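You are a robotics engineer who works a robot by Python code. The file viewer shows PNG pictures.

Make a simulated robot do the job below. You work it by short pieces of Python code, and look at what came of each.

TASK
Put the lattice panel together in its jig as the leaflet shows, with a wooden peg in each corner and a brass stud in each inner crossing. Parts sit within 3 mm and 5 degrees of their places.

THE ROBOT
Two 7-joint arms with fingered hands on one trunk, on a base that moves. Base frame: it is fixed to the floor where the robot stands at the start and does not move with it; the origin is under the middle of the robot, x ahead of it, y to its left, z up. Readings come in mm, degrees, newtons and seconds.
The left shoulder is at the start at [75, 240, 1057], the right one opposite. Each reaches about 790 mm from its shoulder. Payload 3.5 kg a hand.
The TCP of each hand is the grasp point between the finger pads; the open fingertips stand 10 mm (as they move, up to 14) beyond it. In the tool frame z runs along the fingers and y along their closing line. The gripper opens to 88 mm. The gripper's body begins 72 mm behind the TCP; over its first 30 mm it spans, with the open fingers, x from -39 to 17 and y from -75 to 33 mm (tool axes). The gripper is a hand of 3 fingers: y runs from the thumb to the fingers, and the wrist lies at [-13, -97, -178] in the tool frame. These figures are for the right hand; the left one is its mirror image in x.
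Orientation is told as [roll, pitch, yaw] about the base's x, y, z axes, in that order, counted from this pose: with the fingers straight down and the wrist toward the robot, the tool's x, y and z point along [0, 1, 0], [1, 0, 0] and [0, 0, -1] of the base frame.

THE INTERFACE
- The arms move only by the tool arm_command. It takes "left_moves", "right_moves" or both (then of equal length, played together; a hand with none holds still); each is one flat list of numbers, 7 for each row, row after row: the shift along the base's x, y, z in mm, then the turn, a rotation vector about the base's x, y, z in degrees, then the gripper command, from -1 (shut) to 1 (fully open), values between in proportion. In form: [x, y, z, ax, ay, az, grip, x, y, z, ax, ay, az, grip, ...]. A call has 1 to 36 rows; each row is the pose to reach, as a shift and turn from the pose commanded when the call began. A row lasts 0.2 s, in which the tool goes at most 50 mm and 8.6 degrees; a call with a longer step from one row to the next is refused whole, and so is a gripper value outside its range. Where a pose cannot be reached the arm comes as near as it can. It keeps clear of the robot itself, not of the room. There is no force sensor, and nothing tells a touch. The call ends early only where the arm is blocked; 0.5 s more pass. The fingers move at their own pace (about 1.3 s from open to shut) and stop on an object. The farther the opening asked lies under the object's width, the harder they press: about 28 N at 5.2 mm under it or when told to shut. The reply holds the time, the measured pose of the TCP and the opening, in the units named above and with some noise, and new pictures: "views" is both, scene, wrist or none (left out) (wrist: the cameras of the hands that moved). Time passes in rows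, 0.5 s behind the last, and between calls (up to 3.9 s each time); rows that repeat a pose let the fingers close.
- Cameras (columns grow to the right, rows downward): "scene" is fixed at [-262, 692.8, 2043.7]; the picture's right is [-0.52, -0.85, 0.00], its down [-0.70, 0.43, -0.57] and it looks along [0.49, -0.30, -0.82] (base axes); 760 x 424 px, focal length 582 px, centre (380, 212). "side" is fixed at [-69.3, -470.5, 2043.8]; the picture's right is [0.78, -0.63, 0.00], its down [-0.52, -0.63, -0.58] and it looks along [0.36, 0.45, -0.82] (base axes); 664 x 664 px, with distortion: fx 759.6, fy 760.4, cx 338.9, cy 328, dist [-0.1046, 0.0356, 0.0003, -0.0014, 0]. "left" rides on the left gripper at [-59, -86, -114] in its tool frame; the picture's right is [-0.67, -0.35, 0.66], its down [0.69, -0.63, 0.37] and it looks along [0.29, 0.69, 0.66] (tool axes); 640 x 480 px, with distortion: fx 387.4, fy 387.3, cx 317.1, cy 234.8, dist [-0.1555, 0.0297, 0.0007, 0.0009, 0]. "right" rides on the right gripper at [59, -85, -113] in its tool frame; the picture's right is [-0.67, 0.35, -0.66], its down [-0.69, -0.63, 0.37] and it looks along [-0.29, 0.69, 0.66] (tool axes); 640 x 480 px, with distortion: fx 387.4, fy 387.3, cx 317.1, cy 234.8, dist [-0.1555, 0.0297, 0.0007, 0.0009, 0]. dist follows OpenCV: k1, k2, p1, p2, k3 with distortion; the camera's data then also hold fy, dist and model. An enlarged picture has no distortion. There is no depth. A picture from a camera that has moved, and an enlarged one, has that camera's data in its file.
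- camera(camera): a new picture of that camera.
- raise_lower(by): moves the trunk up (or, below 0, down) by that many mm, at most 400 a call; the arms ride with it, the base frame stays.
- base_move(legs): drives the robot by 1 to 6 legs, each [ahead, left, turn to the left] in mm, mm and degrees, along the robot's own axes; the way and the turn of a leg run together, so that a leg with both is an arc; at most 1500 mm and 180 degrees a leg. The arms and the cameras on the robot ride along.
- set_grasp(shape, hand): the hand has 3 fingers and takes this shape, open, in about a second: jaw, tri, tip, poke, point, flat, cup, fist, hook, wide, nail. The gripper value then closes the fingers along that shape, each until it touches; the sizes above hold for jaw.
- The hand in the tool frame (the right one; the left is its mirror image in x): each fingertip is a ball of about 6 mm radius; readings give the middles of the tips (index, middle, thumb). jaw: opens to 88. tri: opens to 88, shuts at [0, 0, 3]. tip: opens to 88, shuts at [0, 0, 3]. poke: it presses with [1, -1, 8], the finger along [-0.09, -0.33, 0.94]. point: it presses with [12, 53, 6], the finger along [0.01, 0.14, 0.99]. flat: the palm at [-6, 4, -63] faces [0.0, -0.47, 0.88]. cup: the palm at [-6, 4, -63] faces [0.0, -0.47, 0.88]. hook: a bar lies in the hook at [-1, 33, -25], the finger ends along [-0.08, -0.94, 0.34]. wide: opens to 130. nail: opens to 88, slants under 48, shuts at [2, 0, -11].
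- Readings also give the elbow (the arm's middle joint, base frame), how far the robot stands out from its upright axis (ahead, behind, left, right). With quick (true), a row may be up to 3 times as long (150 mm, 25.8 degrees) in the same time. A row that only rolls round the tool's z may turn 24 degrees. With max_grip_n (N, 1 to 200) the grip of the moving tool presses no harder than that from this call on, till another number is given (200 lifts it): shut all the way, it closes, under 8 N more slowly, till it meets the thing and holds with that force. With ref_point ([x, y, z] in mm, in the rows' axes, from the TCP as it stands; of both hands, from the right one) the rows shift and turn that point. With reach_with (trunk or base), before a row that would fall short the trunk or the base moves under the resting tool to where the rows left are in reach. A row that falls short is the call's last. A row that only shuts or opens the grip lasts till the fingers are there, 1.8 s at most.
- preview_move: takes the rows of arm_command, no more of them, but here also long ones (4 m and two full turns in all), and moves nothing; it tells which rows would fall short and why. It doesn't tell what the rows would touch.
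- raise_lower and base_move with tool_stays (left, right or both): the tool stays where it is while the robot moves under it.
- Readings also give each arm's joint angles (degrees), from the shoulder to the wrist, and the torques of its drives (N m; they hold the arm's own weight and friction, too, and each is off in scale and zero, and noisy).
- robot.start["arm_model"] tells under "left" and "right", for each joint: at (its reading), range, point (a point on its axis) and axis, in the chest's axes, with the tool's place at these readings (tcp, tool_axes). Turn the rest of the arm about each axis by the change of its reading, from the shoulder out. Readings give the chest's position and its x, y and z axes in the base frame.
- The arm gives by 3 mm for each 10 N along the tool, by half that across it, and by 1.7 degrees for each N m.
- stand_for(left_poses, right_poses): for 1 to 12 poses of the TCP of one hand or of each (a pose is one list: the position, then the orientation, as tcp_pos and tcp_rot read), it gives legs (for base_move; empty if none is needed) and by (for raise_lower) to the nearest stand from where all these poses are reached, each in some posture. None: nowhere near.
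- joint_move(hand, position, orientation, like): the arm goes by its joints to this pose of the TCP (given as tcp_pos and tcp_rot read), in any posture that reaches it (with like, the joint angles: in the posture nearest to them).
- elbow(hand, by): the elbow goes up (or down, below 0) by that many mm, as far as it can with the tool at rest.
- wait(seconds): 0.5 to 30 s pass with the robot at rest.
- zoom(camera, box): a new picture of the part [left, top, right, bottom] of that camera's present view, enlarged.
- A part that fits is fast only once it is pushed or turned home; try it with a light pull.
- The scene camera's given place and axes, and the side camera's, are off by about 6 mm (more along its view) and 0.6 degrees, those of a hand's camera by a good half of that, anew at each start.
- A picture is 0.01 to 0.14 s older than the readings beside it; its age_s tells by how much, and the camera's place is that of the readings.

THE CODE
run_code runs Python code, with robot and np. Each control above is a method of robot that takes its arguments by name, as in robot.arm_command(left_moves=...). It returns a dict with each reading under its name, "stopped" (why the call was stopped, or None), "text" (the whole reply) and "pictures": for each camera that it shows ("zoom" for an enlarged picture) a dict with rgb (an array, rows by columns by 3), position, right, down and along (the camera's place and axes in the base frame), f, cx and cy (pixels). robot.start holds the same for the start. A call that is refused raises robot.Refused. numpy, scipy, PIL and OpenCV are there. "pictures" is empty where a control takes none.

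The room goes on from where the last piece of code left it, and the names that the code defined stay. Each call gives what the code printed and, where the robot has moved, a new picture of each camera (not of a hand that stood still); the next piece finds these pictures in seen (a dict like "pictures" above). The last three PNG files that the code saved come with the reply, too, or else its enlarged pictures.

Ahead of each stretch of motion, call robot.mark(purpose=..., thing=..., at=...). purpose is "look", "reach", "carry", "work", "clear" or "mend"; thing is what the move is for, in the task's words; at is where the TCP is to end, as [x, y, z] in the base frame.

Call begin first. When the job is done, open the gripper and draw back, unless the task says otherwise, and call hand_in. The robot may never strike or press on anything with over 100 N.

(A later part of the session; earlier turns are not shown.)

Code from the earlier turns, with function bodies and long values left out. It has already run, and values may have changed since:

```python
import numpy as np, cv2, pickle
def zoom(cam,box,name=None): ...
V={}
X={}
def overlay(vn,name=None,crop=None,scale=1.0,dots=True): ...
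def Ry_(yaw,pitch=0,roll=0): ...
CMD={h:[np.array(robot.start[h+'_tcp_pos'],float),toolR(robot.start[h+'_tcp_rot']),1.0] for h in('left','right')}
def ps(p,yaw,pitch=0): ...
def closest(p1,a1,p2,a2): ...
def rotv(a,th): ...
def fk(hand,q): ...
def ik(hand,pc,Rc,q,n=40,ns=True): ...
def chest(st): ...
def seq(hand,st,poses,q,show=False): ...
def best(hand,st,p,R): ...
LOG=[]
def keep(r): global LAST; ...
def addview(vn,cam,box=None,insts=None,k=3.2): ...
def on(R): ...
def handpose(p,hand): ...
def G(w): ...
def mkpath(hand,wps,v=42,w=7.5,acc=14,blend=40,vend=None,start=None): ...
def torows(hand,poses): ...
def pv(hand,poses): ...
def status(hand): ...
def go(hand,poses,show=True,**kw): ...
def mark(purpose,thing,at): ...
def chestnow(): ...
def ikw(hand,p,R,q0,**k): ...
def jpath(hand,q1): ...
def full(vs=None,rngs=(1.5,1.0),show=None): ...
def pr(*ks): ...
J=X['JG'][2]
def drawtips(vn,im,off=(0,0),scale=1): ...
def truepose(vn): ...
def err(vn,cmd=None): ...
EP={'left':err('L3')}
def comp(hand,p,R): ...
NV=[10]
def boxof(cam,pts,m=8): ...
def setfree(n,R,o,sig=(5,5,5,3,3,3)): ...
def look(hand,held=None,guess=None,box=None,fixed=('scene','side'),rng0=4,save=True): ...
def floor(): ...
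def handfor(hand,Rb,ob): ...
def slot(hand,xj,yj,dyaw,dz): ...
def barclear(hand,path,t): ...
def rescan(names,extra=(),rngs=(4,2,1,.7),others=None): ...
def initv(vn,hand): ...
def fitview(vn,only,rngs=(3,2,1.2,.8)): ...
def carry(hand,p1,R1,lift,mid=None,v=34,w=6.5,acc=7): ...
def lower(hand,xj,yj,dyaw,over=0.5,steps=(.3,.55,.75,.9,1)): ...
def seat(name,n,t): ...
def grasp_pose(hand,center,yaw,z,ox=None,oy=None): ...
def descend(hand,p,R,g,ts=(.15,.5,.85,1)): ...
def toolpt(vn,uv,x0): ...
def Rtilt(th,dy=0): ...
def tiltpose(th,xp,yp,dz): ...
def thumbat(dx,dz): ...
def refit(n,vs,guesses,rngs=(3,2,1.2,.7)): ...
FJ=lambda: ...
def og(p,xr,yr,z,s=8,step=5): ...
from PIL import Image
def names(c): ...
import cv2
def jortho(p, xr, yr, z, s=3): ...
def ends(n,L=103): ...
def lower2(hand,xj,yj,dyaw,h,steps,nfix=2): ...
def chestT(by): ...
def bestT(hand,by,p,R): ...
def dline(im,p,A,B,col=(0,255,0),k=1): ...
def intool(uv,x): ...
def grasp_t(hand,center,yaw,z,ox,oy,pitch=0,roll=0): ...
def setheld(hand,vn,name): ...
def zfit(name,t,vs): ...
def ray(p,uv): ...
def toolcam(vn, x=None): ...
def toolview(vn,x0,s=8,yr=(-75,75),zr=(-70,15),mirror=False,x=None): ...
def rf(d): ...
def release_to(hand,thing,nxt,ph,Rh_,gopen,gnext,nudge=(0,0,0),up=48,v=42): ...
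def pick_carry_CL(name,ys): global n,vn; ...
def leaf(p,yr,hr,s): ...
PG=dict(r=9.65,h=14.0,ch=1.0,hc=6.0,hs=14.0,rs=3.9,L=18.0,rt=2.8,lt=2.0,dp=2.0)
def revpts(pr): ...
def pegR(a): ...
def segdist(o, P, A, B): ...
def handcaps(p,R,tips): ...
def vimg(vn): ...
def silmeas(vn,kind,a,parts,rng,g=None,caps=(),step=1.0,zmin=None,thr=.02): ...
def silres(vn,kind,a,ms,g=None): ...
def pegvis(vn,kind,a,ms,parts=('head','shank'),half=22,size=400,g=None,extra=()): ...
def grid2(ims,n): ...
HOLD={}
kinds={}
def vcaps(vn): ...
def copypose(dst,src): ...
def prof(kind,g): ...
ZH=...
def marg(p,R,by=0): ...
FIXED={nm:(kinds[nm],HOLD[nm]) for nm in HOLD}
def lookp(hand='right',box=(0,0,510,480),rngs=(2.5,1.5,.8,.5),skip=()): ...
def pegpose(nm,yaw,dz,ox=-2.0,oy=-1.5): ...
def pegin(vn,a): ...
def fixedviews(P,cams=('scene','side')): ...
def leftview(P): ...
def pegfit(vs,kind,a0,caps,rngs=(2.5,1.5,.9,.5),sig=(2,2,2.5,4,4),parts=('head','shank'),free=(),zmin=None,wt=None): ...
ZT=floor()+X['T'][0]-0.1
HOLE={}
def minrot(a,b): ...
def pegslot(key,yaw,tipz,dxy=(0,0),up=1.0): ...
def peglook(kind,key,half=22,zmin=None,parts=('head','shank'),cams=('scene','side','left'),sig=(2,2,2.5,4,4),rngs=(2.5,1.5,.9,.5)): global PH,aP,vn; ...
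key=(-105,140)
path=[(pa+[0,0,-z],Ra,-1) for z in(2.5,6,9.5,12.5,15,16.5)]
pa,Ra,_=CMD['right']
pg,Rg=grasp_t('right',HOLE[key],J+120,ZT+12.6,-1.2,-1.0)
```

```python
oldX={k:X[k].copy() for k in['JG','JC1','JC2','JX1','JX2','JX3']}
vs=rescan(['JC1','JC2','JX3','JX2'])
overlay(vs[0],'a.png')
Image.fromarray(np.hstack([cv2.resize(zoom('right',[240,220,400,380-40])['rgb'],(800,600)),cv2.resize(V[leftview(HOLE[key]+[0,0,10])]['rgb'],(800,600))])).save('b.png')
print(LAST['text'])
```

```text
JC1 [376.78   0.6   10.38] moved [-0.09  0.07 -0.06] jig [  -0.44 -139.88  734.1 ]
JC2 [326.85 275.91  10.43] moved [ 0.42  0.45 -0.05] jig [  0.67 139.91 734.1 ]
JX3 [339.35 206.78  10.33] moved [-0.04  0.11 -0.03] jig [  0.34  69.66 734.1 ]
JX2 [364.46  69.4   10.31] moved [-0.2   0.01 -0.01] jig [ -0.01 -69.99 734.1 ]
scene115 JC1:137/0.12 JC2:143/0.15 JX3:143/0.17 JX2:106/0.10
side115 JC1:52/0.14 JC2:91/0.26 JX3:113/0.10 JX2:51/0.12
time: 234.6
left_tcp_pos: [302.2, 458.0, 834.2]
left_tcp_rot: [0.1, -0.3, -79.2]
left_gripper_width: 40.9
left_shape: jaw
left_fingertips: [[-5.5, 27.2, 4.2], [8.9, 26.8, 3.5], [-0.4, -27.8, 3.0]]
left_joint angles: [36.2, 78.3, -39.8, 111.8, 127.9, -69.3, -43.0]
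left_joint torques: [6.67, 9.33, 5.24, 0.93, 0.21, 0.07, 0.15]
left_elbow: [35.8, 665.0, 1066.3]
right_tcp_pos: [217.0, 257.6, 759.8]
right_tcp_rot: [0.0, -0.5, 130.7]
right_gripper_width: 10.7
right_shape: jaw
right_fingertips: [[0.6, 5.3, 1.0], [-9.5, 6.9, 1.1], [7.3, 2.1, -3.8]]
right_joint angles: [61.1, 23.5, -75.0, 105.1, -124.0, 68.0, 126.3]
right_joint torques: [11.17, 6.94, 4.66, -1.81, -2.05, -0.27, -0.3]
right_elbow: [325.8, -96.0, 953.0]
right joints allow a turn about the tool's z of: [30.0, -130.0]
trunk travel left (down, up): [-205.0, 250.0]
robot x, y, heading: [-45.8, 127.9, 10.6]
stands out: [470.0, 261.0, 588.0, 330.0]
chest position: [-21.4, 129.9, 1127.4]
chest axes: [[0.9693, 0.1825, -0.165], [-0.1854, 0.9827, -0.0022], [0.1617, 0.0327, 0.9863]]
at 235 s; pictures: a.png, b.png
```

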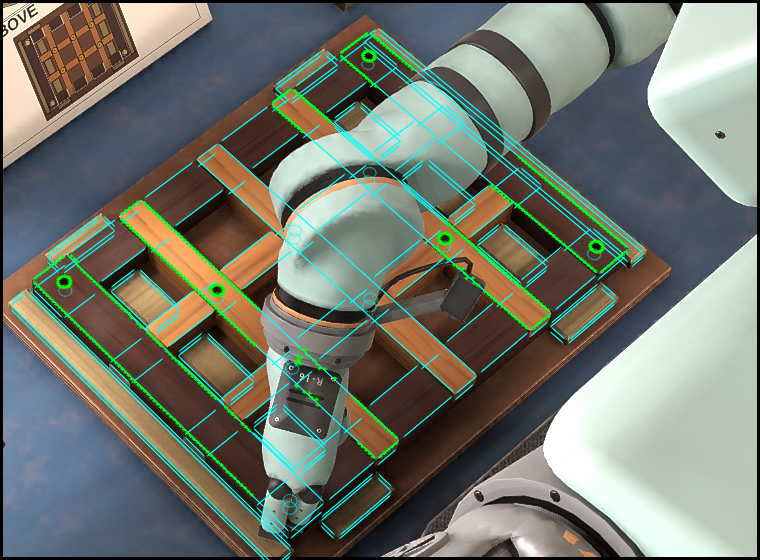

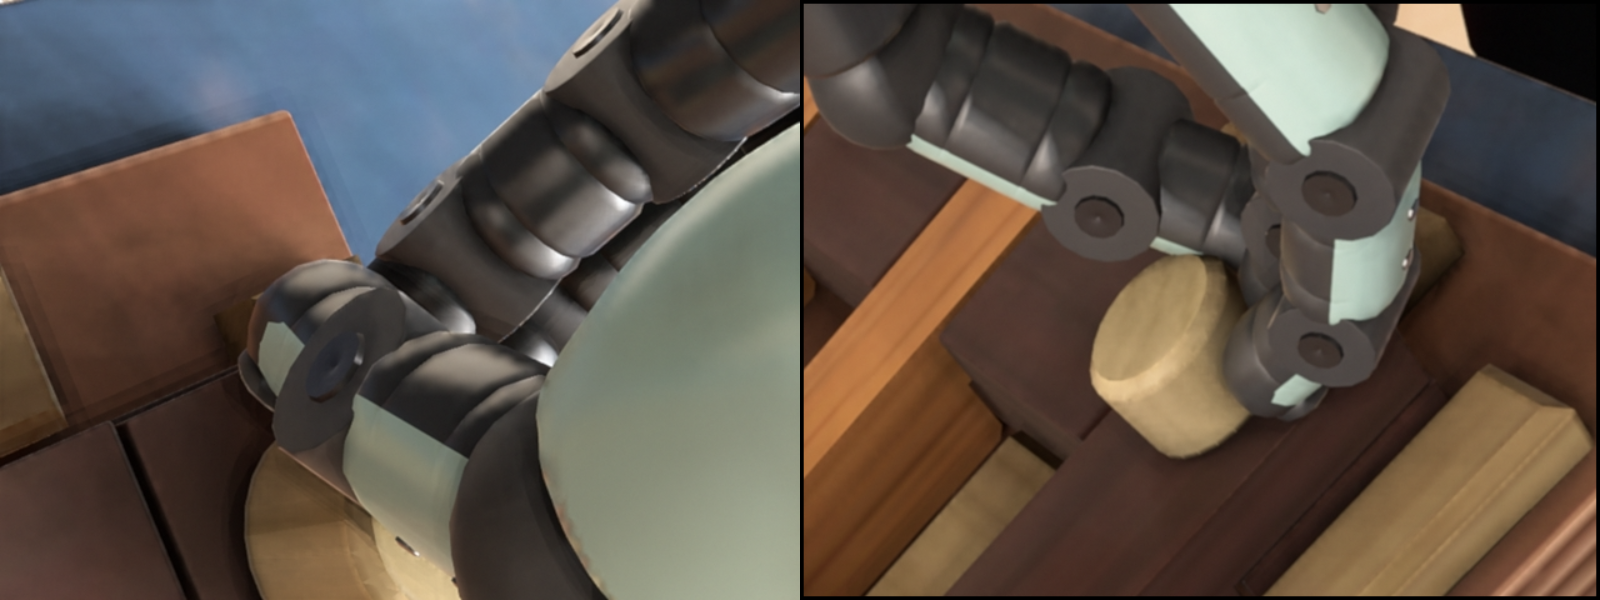

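```python
pa,Ra,_=CMD['right']
path=[(pa+[-7,0.5,5.5],Ra,-1),(pa+[-9,0.5,14],Ra,-1),(pa+[-9,0.5,28],Ra,-1),(pa+[-9,0.5,28],Ra,G(30))]
mark('mend','wooden peg',path[-1][0])
go('right',path,max_grip_n=8)
vn=lookp()
a0=np.r_[HOLE[key],0,0]
vs=[vn]+fixedviews(a0[:3])+[leftview(a0[:3])]
aP,ms,g=pegfit(vs,'P',a0,vcaps(vn),parts=('head',),sig=(1,1,4,5,5))
print(aP[:3]-HOLE[key])
Image.fromarray(grid2([pegvis(v,'P',aP,ms[v],['head'],half=30,size=500) for v in vs],2)).save('b.png')
```

```text
NOTE ["right joints allow a turn about the tool's z of: [30.0, -130.0]"]
t 236.3 right stopped None | cmd [212.28 257.62 783.63] [ -0.07  -0.4  130.56] 
 cam-tcp - cmd [ 3.29 -0.31  0.53] [-0.1  -0.08  0.08] | read - cmd [ 2.52 -0.72  0.37] [ 0.01 -0.16  0.04]
 width 27.8 tips [[4.6, 20.7, 4.0], [-8.8, 20.8, 3.5], [0.0, -20.6, 2.5]] q [62.9, 24.1, -73.6, 109.4, -125.2, 70.5, 130.1] elbow [334.8, -93.9, 964.6] chest [-19.3, 130.1, 1126.3]
R116 hand err [ 1.2  -0.82  1.71] [-0.1   0.36  0.12] edges 201 pegs {} med 0.59
 peg [-104.4   139.91  754.54] lean [ 0.22 -1.99] tip [-104.36  140.52  736.85] sd [0.04 0.08 0.04 0.37 0.72] {} {'R116': 50, 'scene116': 0, 'side116': 18, 'LP116': 82}
[0.31 0.38 0.37]
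at 236 s; pictures: scene, right, side, b.png
```

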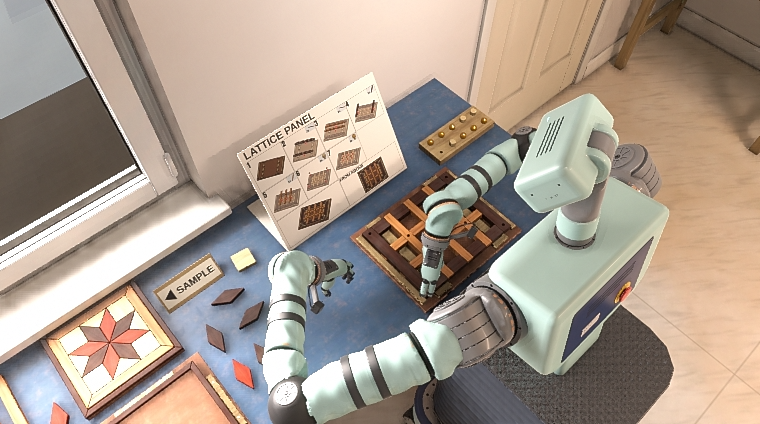

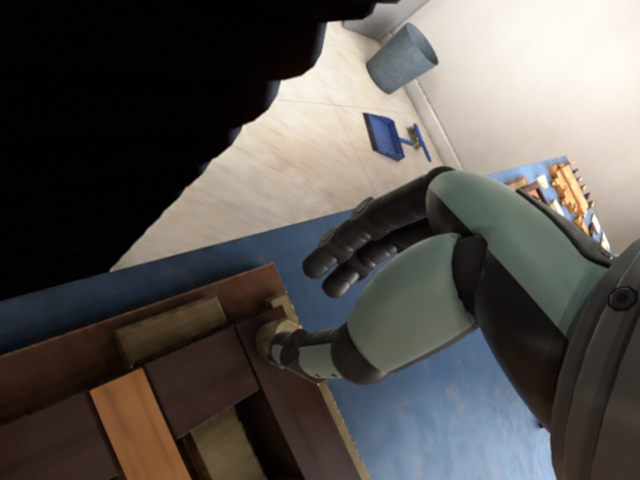

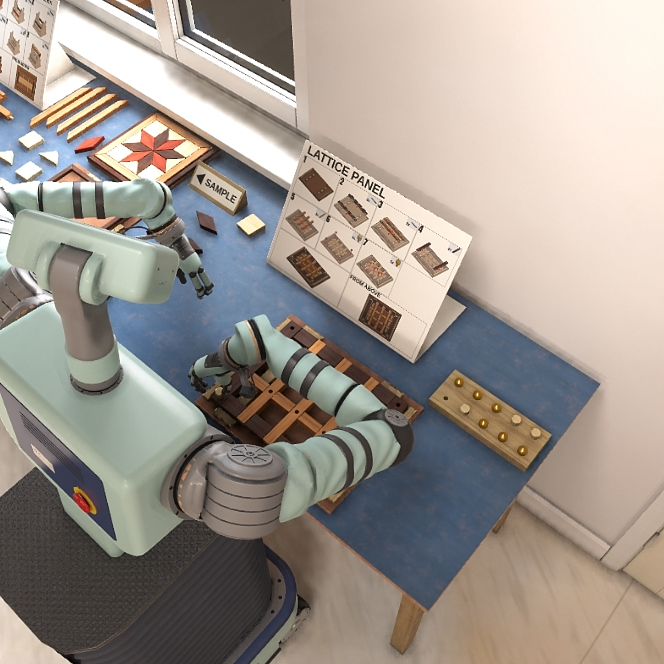

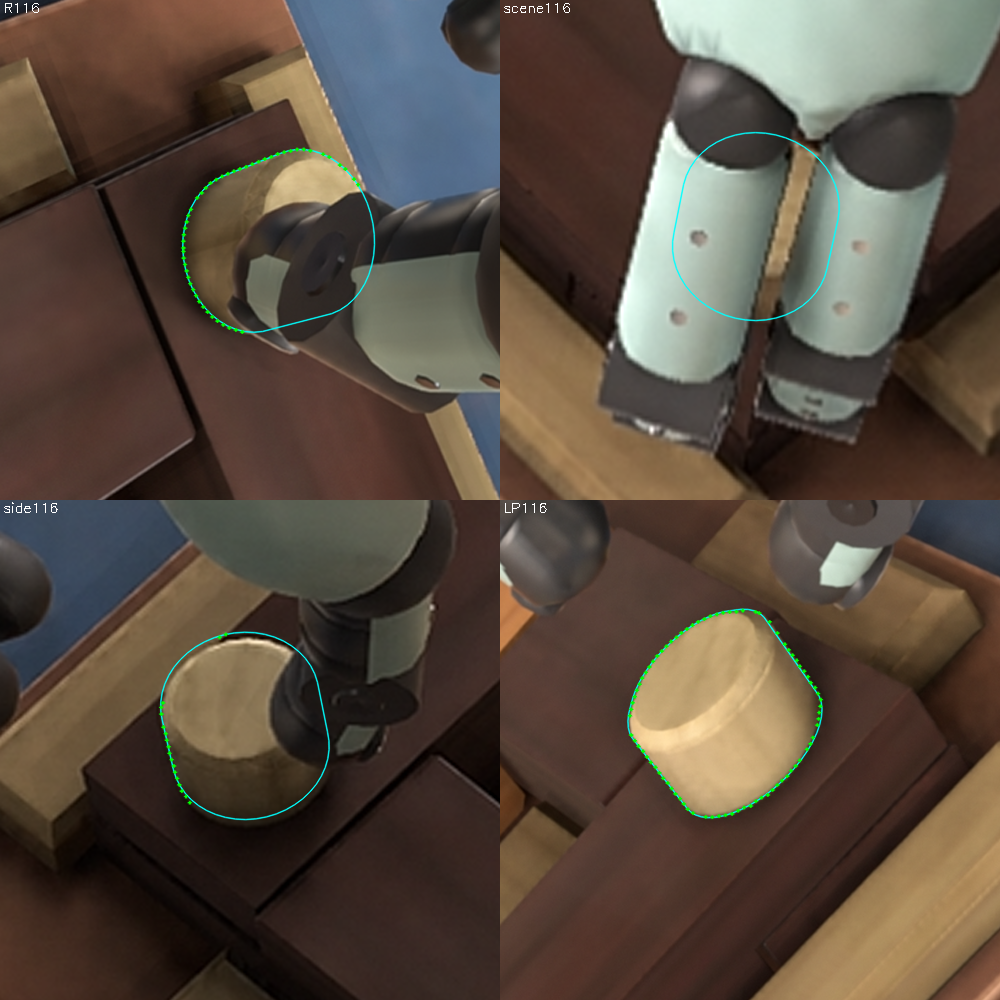

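```python
mark('work','wooden peg',HOLE[key]+[0,0,20])
r=robot.set_grasp(shape='poke',hand='right'); keep(r); print(r['right_fingertips'],r['right_gripper_width'])
CMD['right'][2]=1.0
Rp=Ry_(J+120); top=aP[:3]+[0,0,PG['h']-.3]
pp,Rp=comp('right',top-Rp@[1,-1,8],Rp); print(pp-CMD['right'][0])
path=[(pp+[0,0,z],Rp,1) for z in(5,1)]
go('right',path)
vn=lookp(); print(pegin(vn,aP))
vs=[vn]+fixedviews(top)+[leftview(top)]
Image.fromarray(grid2([pegvis(v,'P',aP,[],['head'],half=35,size=500) for v in vs],2)).save('b.png')
```

```text
[[0.5, 4.4, 4.4], [-7.7, -2.2, -38.4], [11.3, 2.5, -30.7]] 0.2
[10.18  1.36 -9.91]
NOTE ["right joints allow a turn about the tool's z of: [30.0, -130.0]"]
t 238.7 right stopped None | cmd [222.46 258.98 774.73] [ -0.34   0.16 130.39] 
 cam-tcp - cmd [3.14 0.24 0.83] [-0.16  0.2   0.16] | read - cmd [ 2.44 -0.68 -0.13] [-0.18  0.16  0.2 ]
 width 0.2 tips [[1.5, 1.0, 2.6], [-7.7, -3.0, -39.3], [5.1, -2.1, -33.9]] q [63.5, 24.0, -74.4, 106.7, -123.5, 69.2, 128.2] elbow [333.2, -94.9, 965.4] chest [-19.3, 130.0, 1126.5]
R117 hand err [ 1.21 -0.27  2.14] [0.01 0.48 0.15] edges 198 pegs {} med 0.47
(array([ 1.36, -1.47, 22.33]), array([ 0.02, -0.03, -1.  ]))
at 239 s; pictures: scene, right, side, b.png
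```

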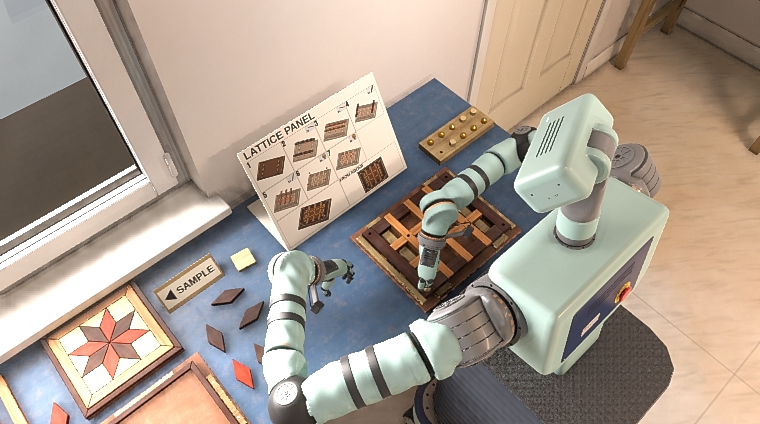

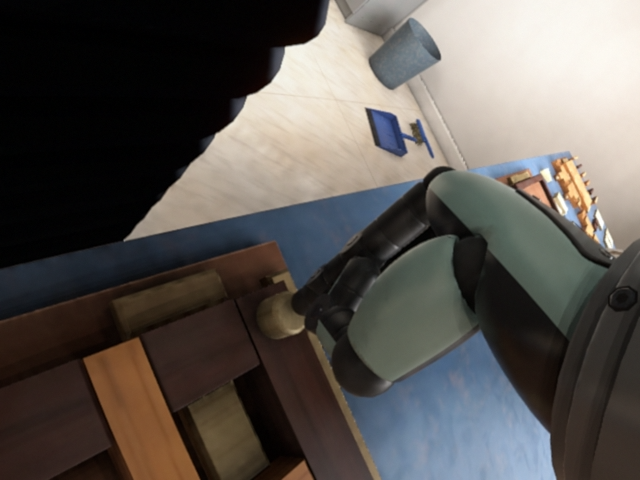

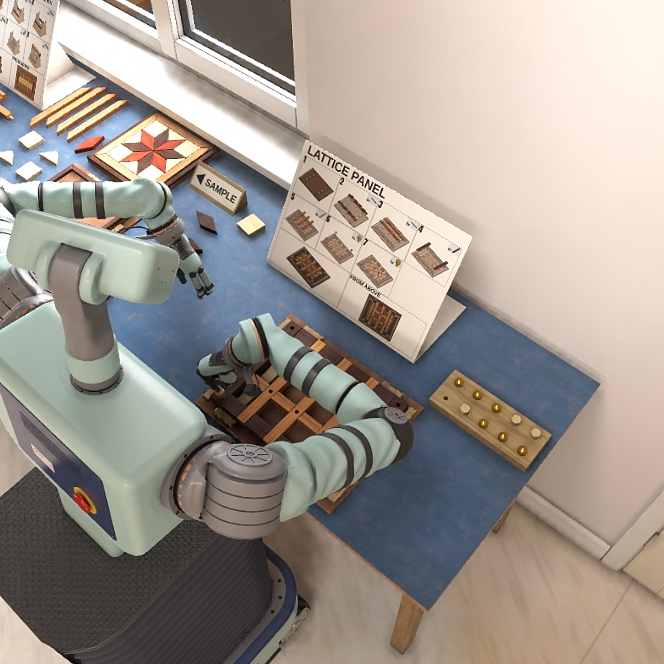

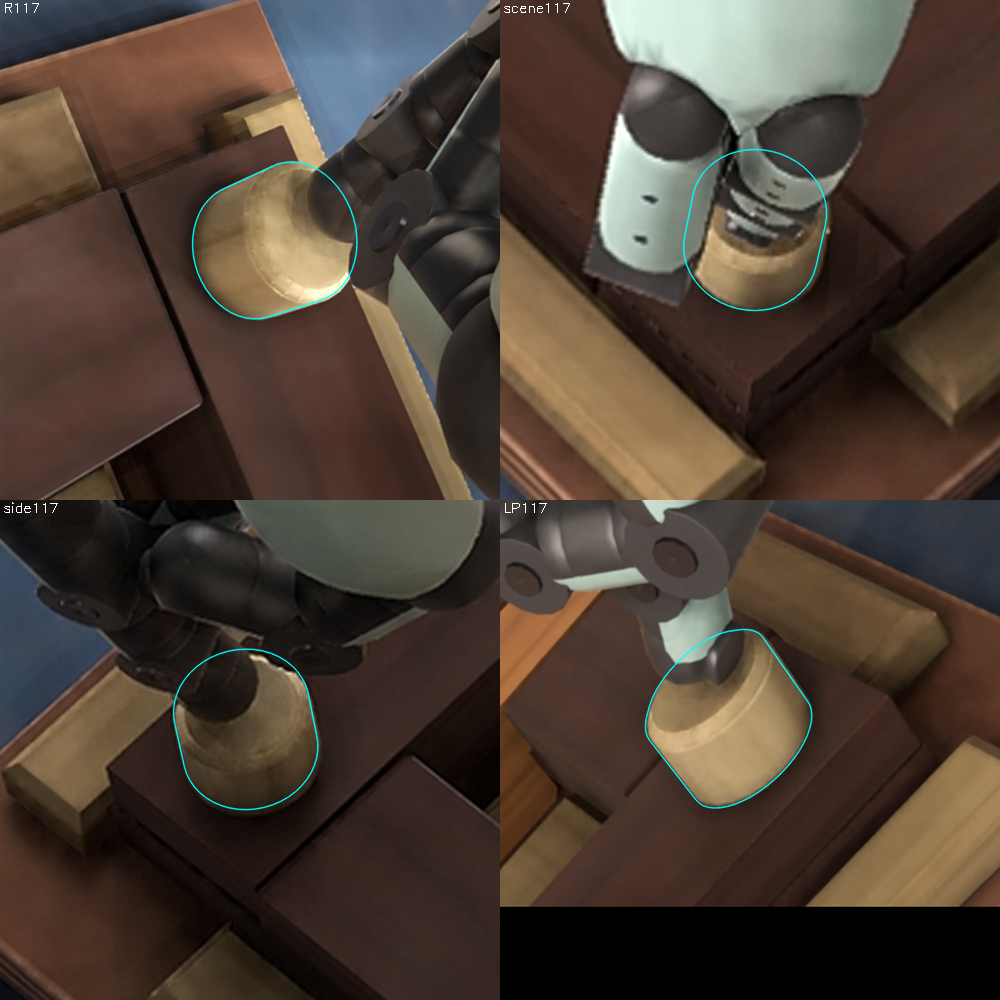

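```python
pa,Ra,_=CMD['right']
mark('work','wooden peg',pa+[0,0,-11])
go('right',[(pa+[0,0,-z],Ra,1) for z in(4,8,11.5)],max_grip_n=200)
print(LAST['right_joint torques'])
vs=fixedviews(top)+[leftview(top)]
ims=[pegvis(v,'P',aP,[],['head'],half=35,size=500) for v in vs]
go('right',[(pa+[0,0,z],Ra,1) for z in(-3,6,11)],show=False)
r=robot.set_grasp(shape='tri',hand='right'); keep(r); print(r['right_fingertips'],r['right_gripper_width'])
Image.fromarray(grid2(ims,3)).save('b.png')
```

```text
NOTE ["right joints allow a turn about the tool's z of: [30.0, -130.0]"]
t 239.8 right stopped None | cmd [222.46 258.98 763.23] [ -0.34   0.16 130.39] 
 cam-tcp - cmd [ 1.77  3.02 10.28] [0.25 0.28 0.27] | read - cmd [0.54 1.92 9.27] [0.33 0.33 0.41]
 width 0.2 tips [[2.1, -1.6, 2.2], [-7.7, -3.0, -39.3], [5.1, -2.1, -33.9]] q [63.1, 23.6, -74.4, 105.9, -123.3, 68.7, 127.5] elbow [332.0, -90.5, 964.1] chest [-21.8, 129.8, 1126.4]
[5.37, 5.77, -2.68, -2.55, -1.3, 1.52, -0.23]
NOTE ["right joints allow a turn about the tool's z of: [30.0, -130.0]"]
[[4.6, 45.5, 2.5], [-7.6, 42.8, 3.9], [-0.6, -47.5, 2.3]] 80.3
at 242 s; pictures: scene, right, side, b.png
```

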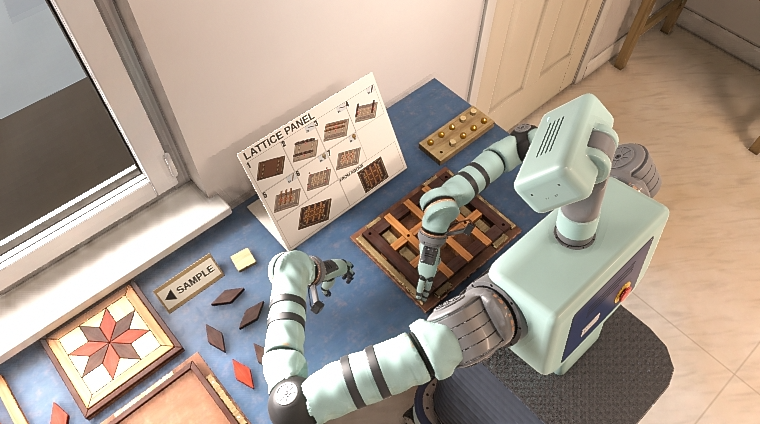

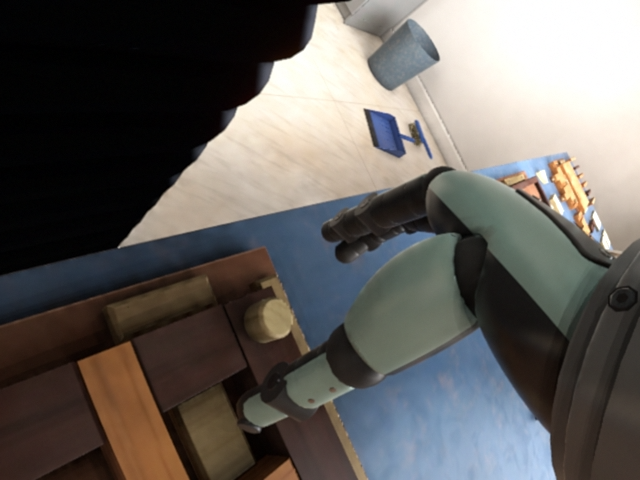

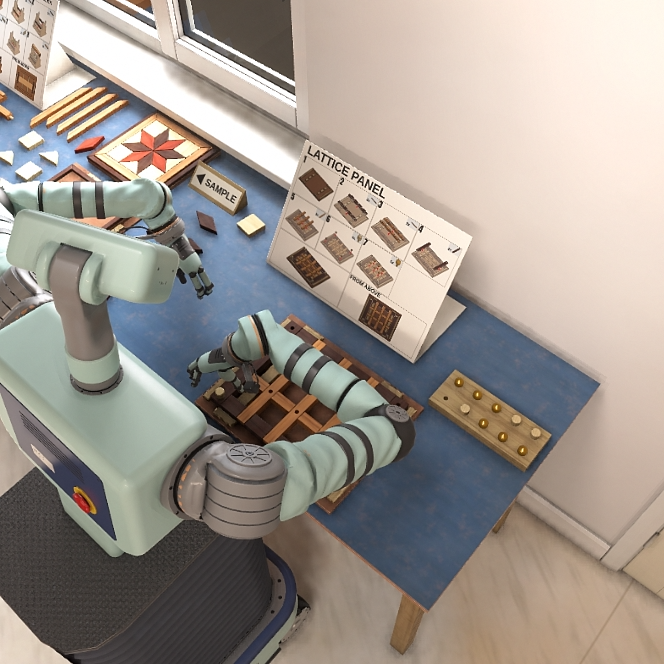

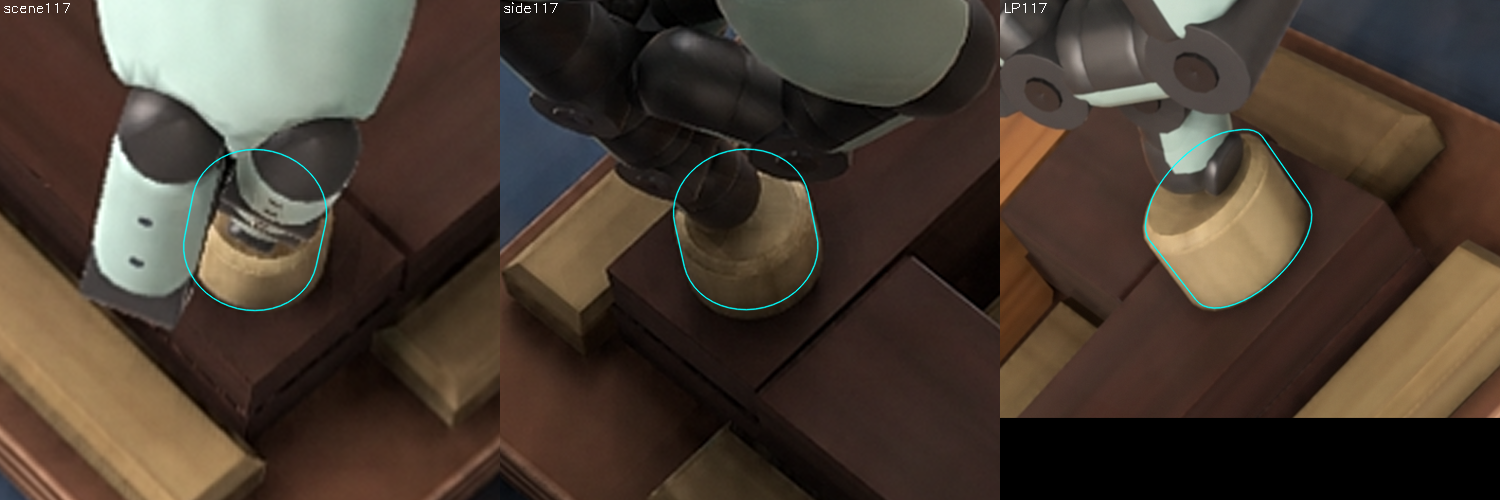

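```python
EP['right']=(np.array([1.0,-.4,1.2]),np.array([0,.3,.1]))
pg,Rg=grasp_t('right',aP[:3],J+120,ZT+11.5,-1.0,-1.0)
pa,Ra,_=CMD['right']
mark('work','wooden peg',pg)
path=[(pa+(pg-pa)*t,Rg,G(30)) for t in(.15,.35,.6,.85,1)]
go('right',path,max_grip_n=6)
go('right',[(pg,Rg,-1)],max_grip_n=6)
PH=[np.array([-1.,-1,11.5]),np.array([0,0,-1.])]
d=peglook('P',key,zmin=ZT-1,parts=('head',),rngs=(2,1.2,.9,.5),sig=(1,1,2,2,2))
go('right',[(pg+[0,0,z],Rg,-1) for z in(2.5,4.5)])
d=peglook('P',key,zmin=ZT-1,parts=('head',),rngs=(3,2,1.2,.9,.5),sig=(1,1,4,2,2))
```

```text
NOTE ["right joints allow a turn about the tool's z of: [30.0, -130.0]"]
t 243.3 right stopped None | cmd [221.14 257.26 764.47] [ -0.23   0.19 130.41] 
 cam-tcp - cmd [2.56 0.63 1.16] [-0.02  0.09  0.25] | read - cmd [ 1.96 -0.36  1.03] [-0.02  0.02  0.29]
 width 32.9 tips [[6.9, 22.0, 2.8], [-6.7, 22.3, 3.5], [-0.2, -24.3, 2.7]] q [62.3, 23.8, -75.0, 106.0, -124.2, 68.5, 127.5] elbow [330.9, -93.3, 957.2] chest [-19.6, 130.4, 1125.6]
NOTE ["right joints allow a turn about the tool's z of: [30.0, -130.0]"]
t 245.0 right stopped None | cmd [221.14 257.26 764.47] [ -0.23   0.19 130.41] 
 cam-tcp - cmd [2.69 0.71 0.74] [-0.03  0.09  0.23] | read - cmd [ 2.06 -0.16  0.63] [-0.02  0.02  0.29]
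 width 10.5 tips [[8.0, 9.2, 3.4], [-6.8, 12.6, 4.3], [1.7, -13.1, 2.7]] q [62.3, 23.8, -75.0, 105.9, -124.2, 68.5, 127.5] elbow [330.9, -93.3, 957.2] chest [-19.6, 130.4, 1125.6]
R118 hand err [0.81 0.11 0.06] [0.04 0.03 0.19] edges 219 pegs {} med 0.64
 peg [-104.28  141.01  754.92] lean [0.04 1.57] tip [-104.39  140.54  737.22] sd [0.06 0.1  0.05 0.55 0.98] {} {'R118': 30, 'scene118': 0, 'side118': 32, 'LP118': 42}
 in hand [-1.43 -0.59  9.62] [-0.02  0.02 -1.  ] | tip-hole [  0.21   1.01 -16.95] head-hole [0.22 1.49 0.74]
NOTE ["right joints allow a turn about the tool's z of: [30.0, -130.0]"]
t 245.6 right stopped None | cmd [221.14 257.26 768.97] [ -0.23   0.19 130.41] 
 cam-tcp - cmd [1.83 1.66 0.56] [-0.01  0.02  0.17] | read - cmd [ 0.96 -0.96  0.13] [-0.02  0.02  0.19]
 width 10.1 tips [[8.0, 9.2, 3.4], [-6.8, 12.6, 4.3], [0.2, -12.8, 2.3]] q [62.6, 23.9, -74.8, 106.6, -124.3, 69.0, 128.1] elbow [334.5, -95.7, 963.2] chest [-19.6, 130.5, 1125.6]
R119 hand err [0.26 0.2  0.11] [-0.02  0.01  0.18] edges 205 pegs {} med 0.59
 peg [-104.51  140.74  759.3 ] lean [0.44 2.29] tip [-104.78  140.07  741.62] sd [0.06 0.11 0.05 0.53 0.94] {} {'R119': 38, 'scene119': 0, 'side119': 27, 'LP119': 39}
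 in hand [-1.45 -1.13  9.79] [-0.04  0.02 -1.  ] | tip-hole [ -0.09   0.47 -12.56] head-hole [0.05 1.18 5.13]
at 246 s; pictures: scene, right, side, b.png
```

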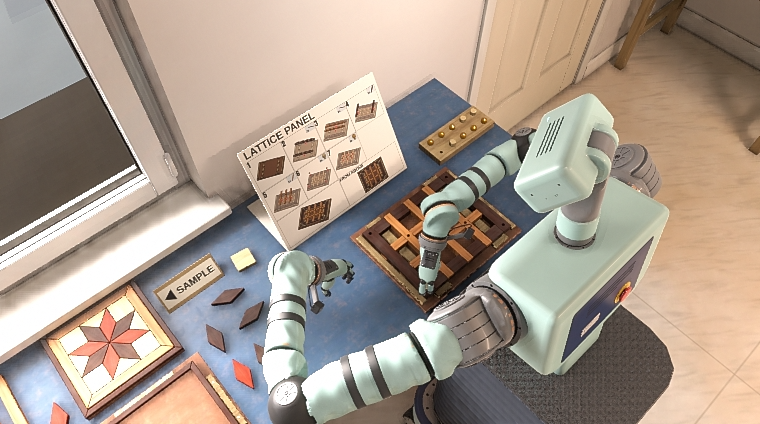

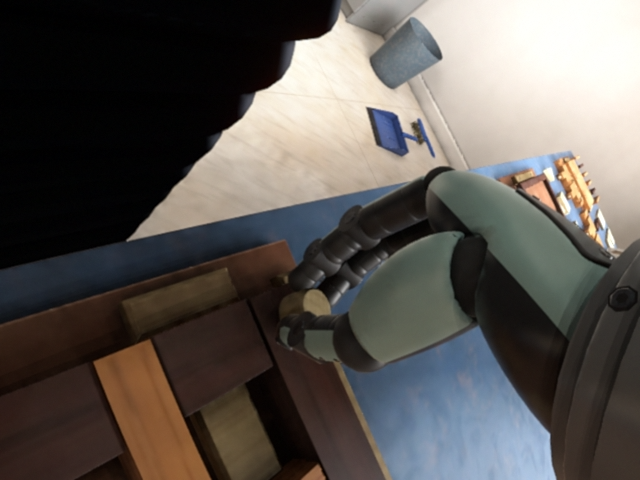

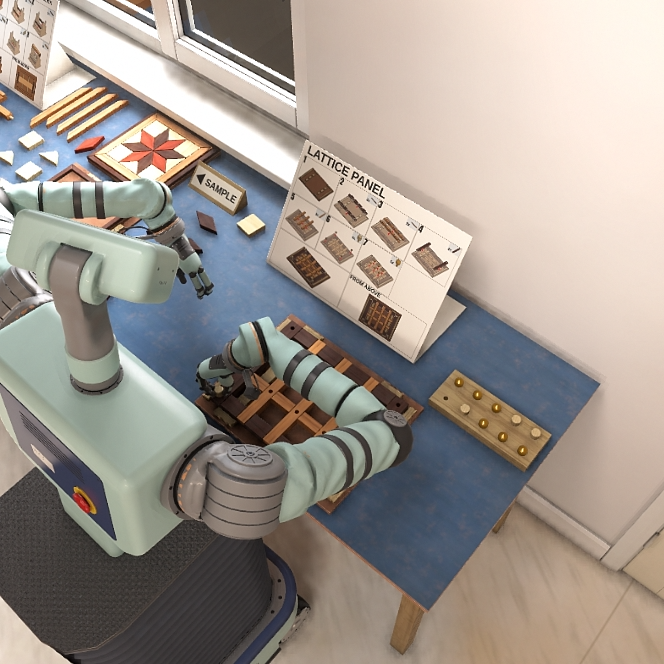

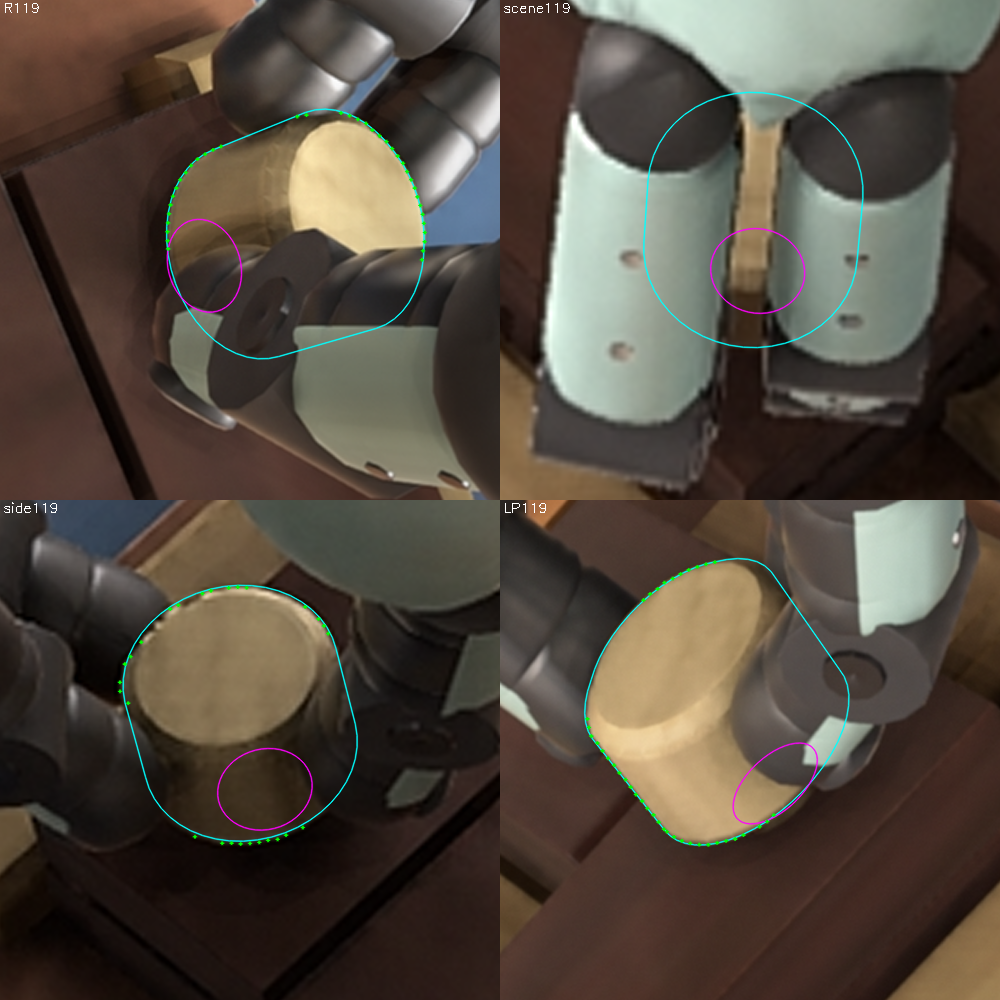

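```python
pa,Ra,_=CMD['right']
mark('carry','wooden peg',pa+[0,-.6,-5.4])
go('right',[(pa+[0,-.4,-3],Ra,-1),(pa+[0,-.7,-5.4],Ra,-1)],show=False)
def pegpose(nm,yaw,dz,ox=0.0,oy=-0.8): return grasp_t('right',HOLD[nm][:3],J+yaw,ZH+dz,ox,oy)
GO=G(28)
def tonext(thing,nm,yaw,dz,nxt,via=None):
    pa,Ra,_=CMD['right']
    mark('clear',thing,pa+[0,0,30])
    go('right',[(pa,Ra,GO)],show=False)
    EP['right']=(np.array([1.8,0.,.6]),np.array([-.1,.1,.15]))
    ph,Rh_=pegpose(nm,yaw,dz+16); zc=pa[2]+36
    wp=[(np.r_[pa[:2],zc],Ra,GO,12)]+([via] if via else [])+[(np.r_[ph[:2],zc-4],Rh_,GO,18),(ph+[0,0,1.5],Rh_,GO)]
    path=[(pa+[0,0,7],Ra,GO)]+mkpath('right',wp,start=(pa+[0,0,7],Ra,GO),v=44,acc=11)+[(ph,Rh_,GO)]
    ok=pv('right',path); print(ok,len(path)); assert ok=='every row is in reach'
    mark('reach',nxt,ph)
    go('right',path)
    v=lookp(); print('peg in tool',pegin(v,HOLD[nm])[0]); return v
def checkpeg(key,kind):
    NV[0]+=1; a0=np.r_[HOLE[key],0,0]
    vs=fixedviews(a0[:3])+[leftview(a0[:3])]
    a,ms,g=pegfit(vs,kind,a0,[],parts=('head',),sig=(1,1,4,3,3),rngs=(2,1.2,.8,.5))
    print(' seated?',key,(a[:3]-HOLE[key]).round(2))
    return a,[pegvis(v,kind,a,ms[v],['head'],half=20,size=330) for v in vs]
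vn=tonext('wooden peg','n1',75,11.0,'wooden peg')
a,ims=checkpeg((-105,140),'P'); FIXED['A']=('P',np.r_[a[:2],ZT,0,0])
Image.fromarray(grid2(ims+[pegvis(vn,*FIXED[nm],m,['head'],20,330) for nm,m in V[vn]['ms'].items()],4)).save('b.png')
```

```text
NOTE ["right joints allow a turn about the tool's z of: [30.0, -130.0]"]
NOTE ["right joints allow a turn about the tool's z of: [30.0, -130.0]"]
every row is in reach 18
NOTE ["right joints allow a turn about the tool's z of: [50.0, -40.0]"]
t 252.4 right stopped None | cmd [573.86 -68.49 770.12] [-0.09 -0.11 85.36] 
 cam-tcp - cmd [2.96 0.47 0.47] [-0.09 -0.06  0.19] | read - cmd [ 1.54  0.39 -0.52] [-0.12 -0.2   0.14]
 width 25.8 tips [[8.1, 20.3, 2.9], [-7.4, 19.8, 4.7], [0.0, -21.3, 2.8]] q [56.0, 56.3, -52.1, 61.8, -88.7, 72.8, 85.1] elbow [314.0, -256.1, 1023.1] chest [-18.7, 127.3, 1126.6]
R120 hand err [ 1.18 -0.32  0.22] [-0.19  0.22  0.23] edges 301 pegs {'n1': 31, 'n2': 33, 'f2': 39} med 0.68
peg in tool [-0.65 -0.39 26.62]
 peg [-104.37  139.92  753.77] lean [ 0.46 -0.88] tip [-104.45  140.22  736.07] sd [0.06 0.07 0.05 0.48 0.57] {} {'scene121': 57, 'side121': 78, 'LP121': 80}
 seated? (-105, 140) [ 0.34  0.41 -0.4 ]
at 252 s; pictures: scene, right, side, b.png
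```

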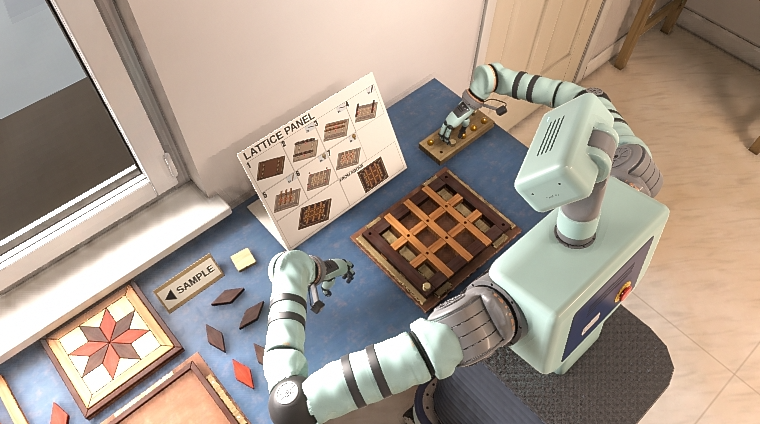

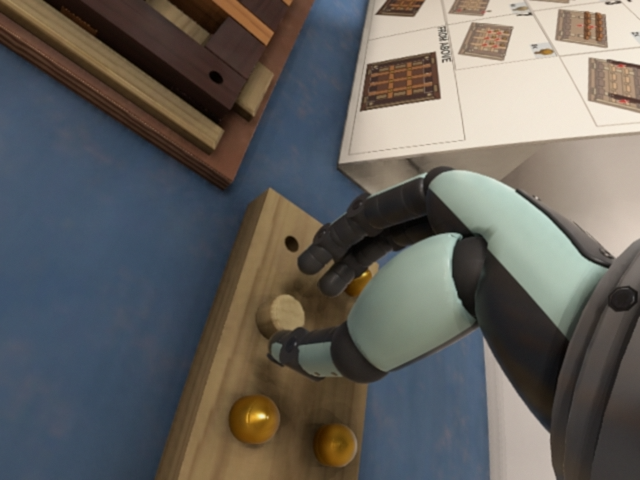

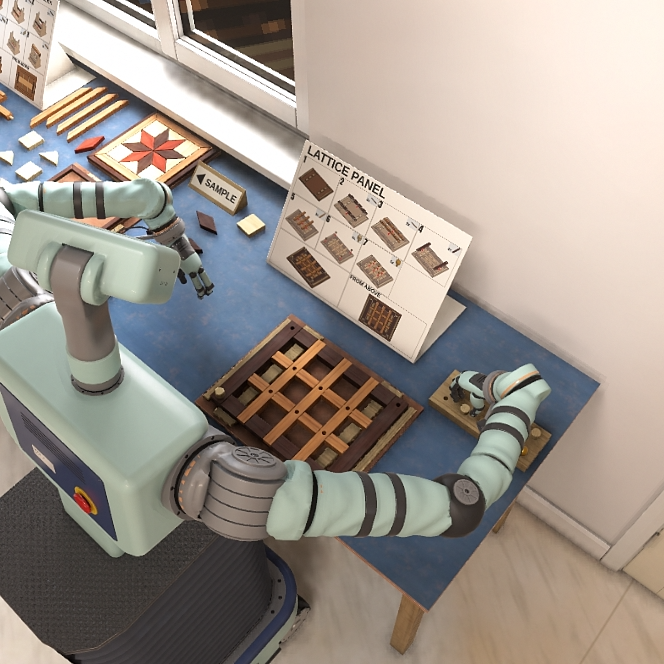

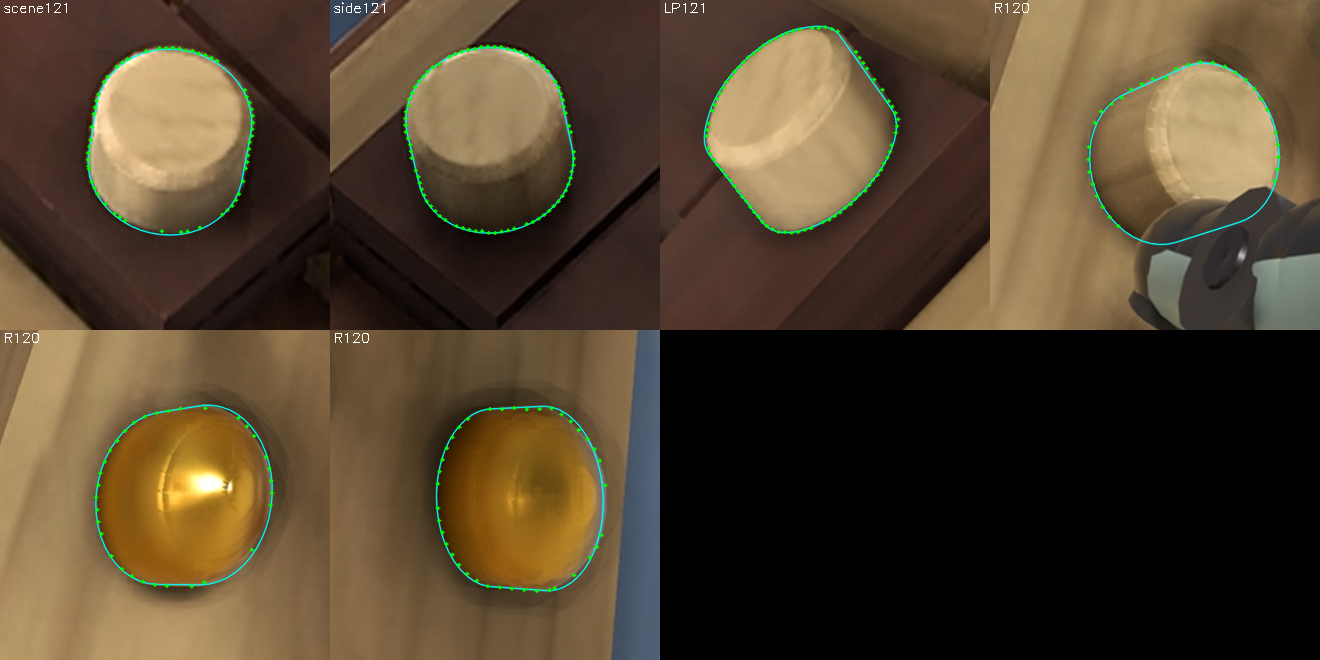

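```python
def pickpeg(nm,yaw,dz,thing,F=6):
    global PH,vn
    pg,Rg=pegpose(nm,yaw,dz)
    mark('reach',thing,pg)
    go('right',descend('right',pg,Rg,GO,ts=(.25,.65,.92,1))+[(pg,Rg,-1)],max_grip_n=F)
    FIXED.pop(nm)
    vn=lookp(); a0=HOLD[nm].copy()
    vs=[vn]+fixedviews(a0[:3]+[0,0,5])+[leftview(a0[:3]+[0,0,5])]
    a,ms,g=pegfit(vs,kinds[nm],a0,vcaps(vn),parts=('head',),sig=(.5,.5,1,1.5,1.5),rngs=(1.5,.9,.5))
    PH=list(pegin(vn,a)); print(' in hand',PH[0],PH[1].round(3))
    Image.fromarray(grid2([pegvis(v,kinds[nm],a,ms[v],['head'],half=22,size=375) for v in vs],4)).save('a.png')
def carrypeg(key,yaw,thing,kind,via=None):
    pa,Ra,_=CMD['right']; zc=pa[2]+52
    EP['right']=(np.array([1.0,.2,.9]),np.array([0,.1,.1]))
    p1,R1=pegslot(key,yaw,4.5,up=.5)
    path=[(pa+[0,0,z],Ra,-1) for z in(3,10,21)]
    wp=[(np.r_[pa[:2],zc],Ra,-1,14)]+([(np.r_[via[0][:2],zc],via[1],-1,60)] if via else [])+[(np.r_[p1[:2],zc],R1,-1,14),(p1+[0,0,1.2],R1,-1)]
    path+=mkpath('right',wp,start=(pa+[0,0,21],Ra,-1),v=42,acc=11)+[(p1,R1,-1)]
    ok=pv('right',path); print(ok,len(path),'min z in transit',min(p[0][2] for p in path[5:-5]).round(1)); assert ok=='every row is in reach'
    mark('carry',thing,p1)
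    go('right',path)
    return peglook(kind,key,half=26)
pickpeg('n1',75,11.0,'wooden peg')
assert abs(PH[0][0])<2.5
key=(-105,-140); d=carrypeg(key,115,'wooden peg','P')
```

```text
NOTE ["right joints allow a turn about the tool's z of: [50.0, -30.0]"]
t 254.4 right stopped None | cmd [574.48 -68.16 754.5 ] [-0.21 -0.2  85.28] 
 cam-tcp - cmd [ 3.45  1.04 -0.  ] [-0.15  0.11  0.21] | read - cmd [ 0.92 -0.74  0.1 ] [-0.21 -0.08  0.22]
 width 10.1 tips [[7.3, 10.8, 3.8], [-6.7, 12.1, 3.8], [-0.4, -14.1, 3.8]] q [55.6, 54.3, -52.4, 58.9, -88.4, 72.1, 83.1] elbow [316.7, -249.6, 1018.4] chest [-18.7, 127.3, 1126.6]
R122 hand err [1.07 0.3  0.15] [-0.25  0.36  0.32] edges 241 pegs {'n2': 35, 'f2': 37} med 0.65
 peg [ 182.4  -245.43  744.54] lean [-1.59  1.6 ] tip [ 182.79 -246.01  726.85] sd [0.07 0.09 0.06 0.57 0.69] {} {'R122': 48, 'scene122': 18, 'side122': 49, 'LP122': 17}
 in hand [-0.43 -1.93 10.11] [ 0.03  0.02 -1.  ]
every row is in reach 16 min z in transit 806.5
NOTE ["right joints allow a turn about the tool's z of: [60.0, -200.0]"]
t 258.2 right stopped None | cmd [271.04 -17.35 785.61] [  0.83  -0.64 125.41] 
 cam-tcp - cmd [3.78 2.89 1.32] [-0.05  0.07 -0.05] | read - cmd [2.76 0.15 0.19] [ 0.09  0.15 -0.11]
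 width 7.8 tips [[7.3, 10.8, 3.8], [-6.8, 11.2, 4.4], [-0.4, -14.1, 3.8]] q [38.7, 75.3, -57.1, 127.6, -99.3, 66.0, 94.3] elbow [236.2, -342.4, 1049.5] chest [-19.1, 128.6, 1126.3]
R123 hand err [1.51 1.2  1.12] [-0.11  0.22 -0.05] edges 590 pegs {} med 0.44
 peg [-105.81 -138.41  776.36] lean [1.45 0.5 ] tip [-106.28 -138.48  758.67] sd [0.03 0.12 0.14 0.19 0.26] {} {'R123': 57, 'scene123': 0, 'side123': 32, 'LP123': 0}
 in hand [ 0.1  -1.16 10.36] [-0.01  0.   -1.  ] | tip-hole [-1.2   1.16  4.5 ] head-hole [-0.76  1.31 22.19]
at 258 s; pictures: scene, right, side, a.png, b.png
```

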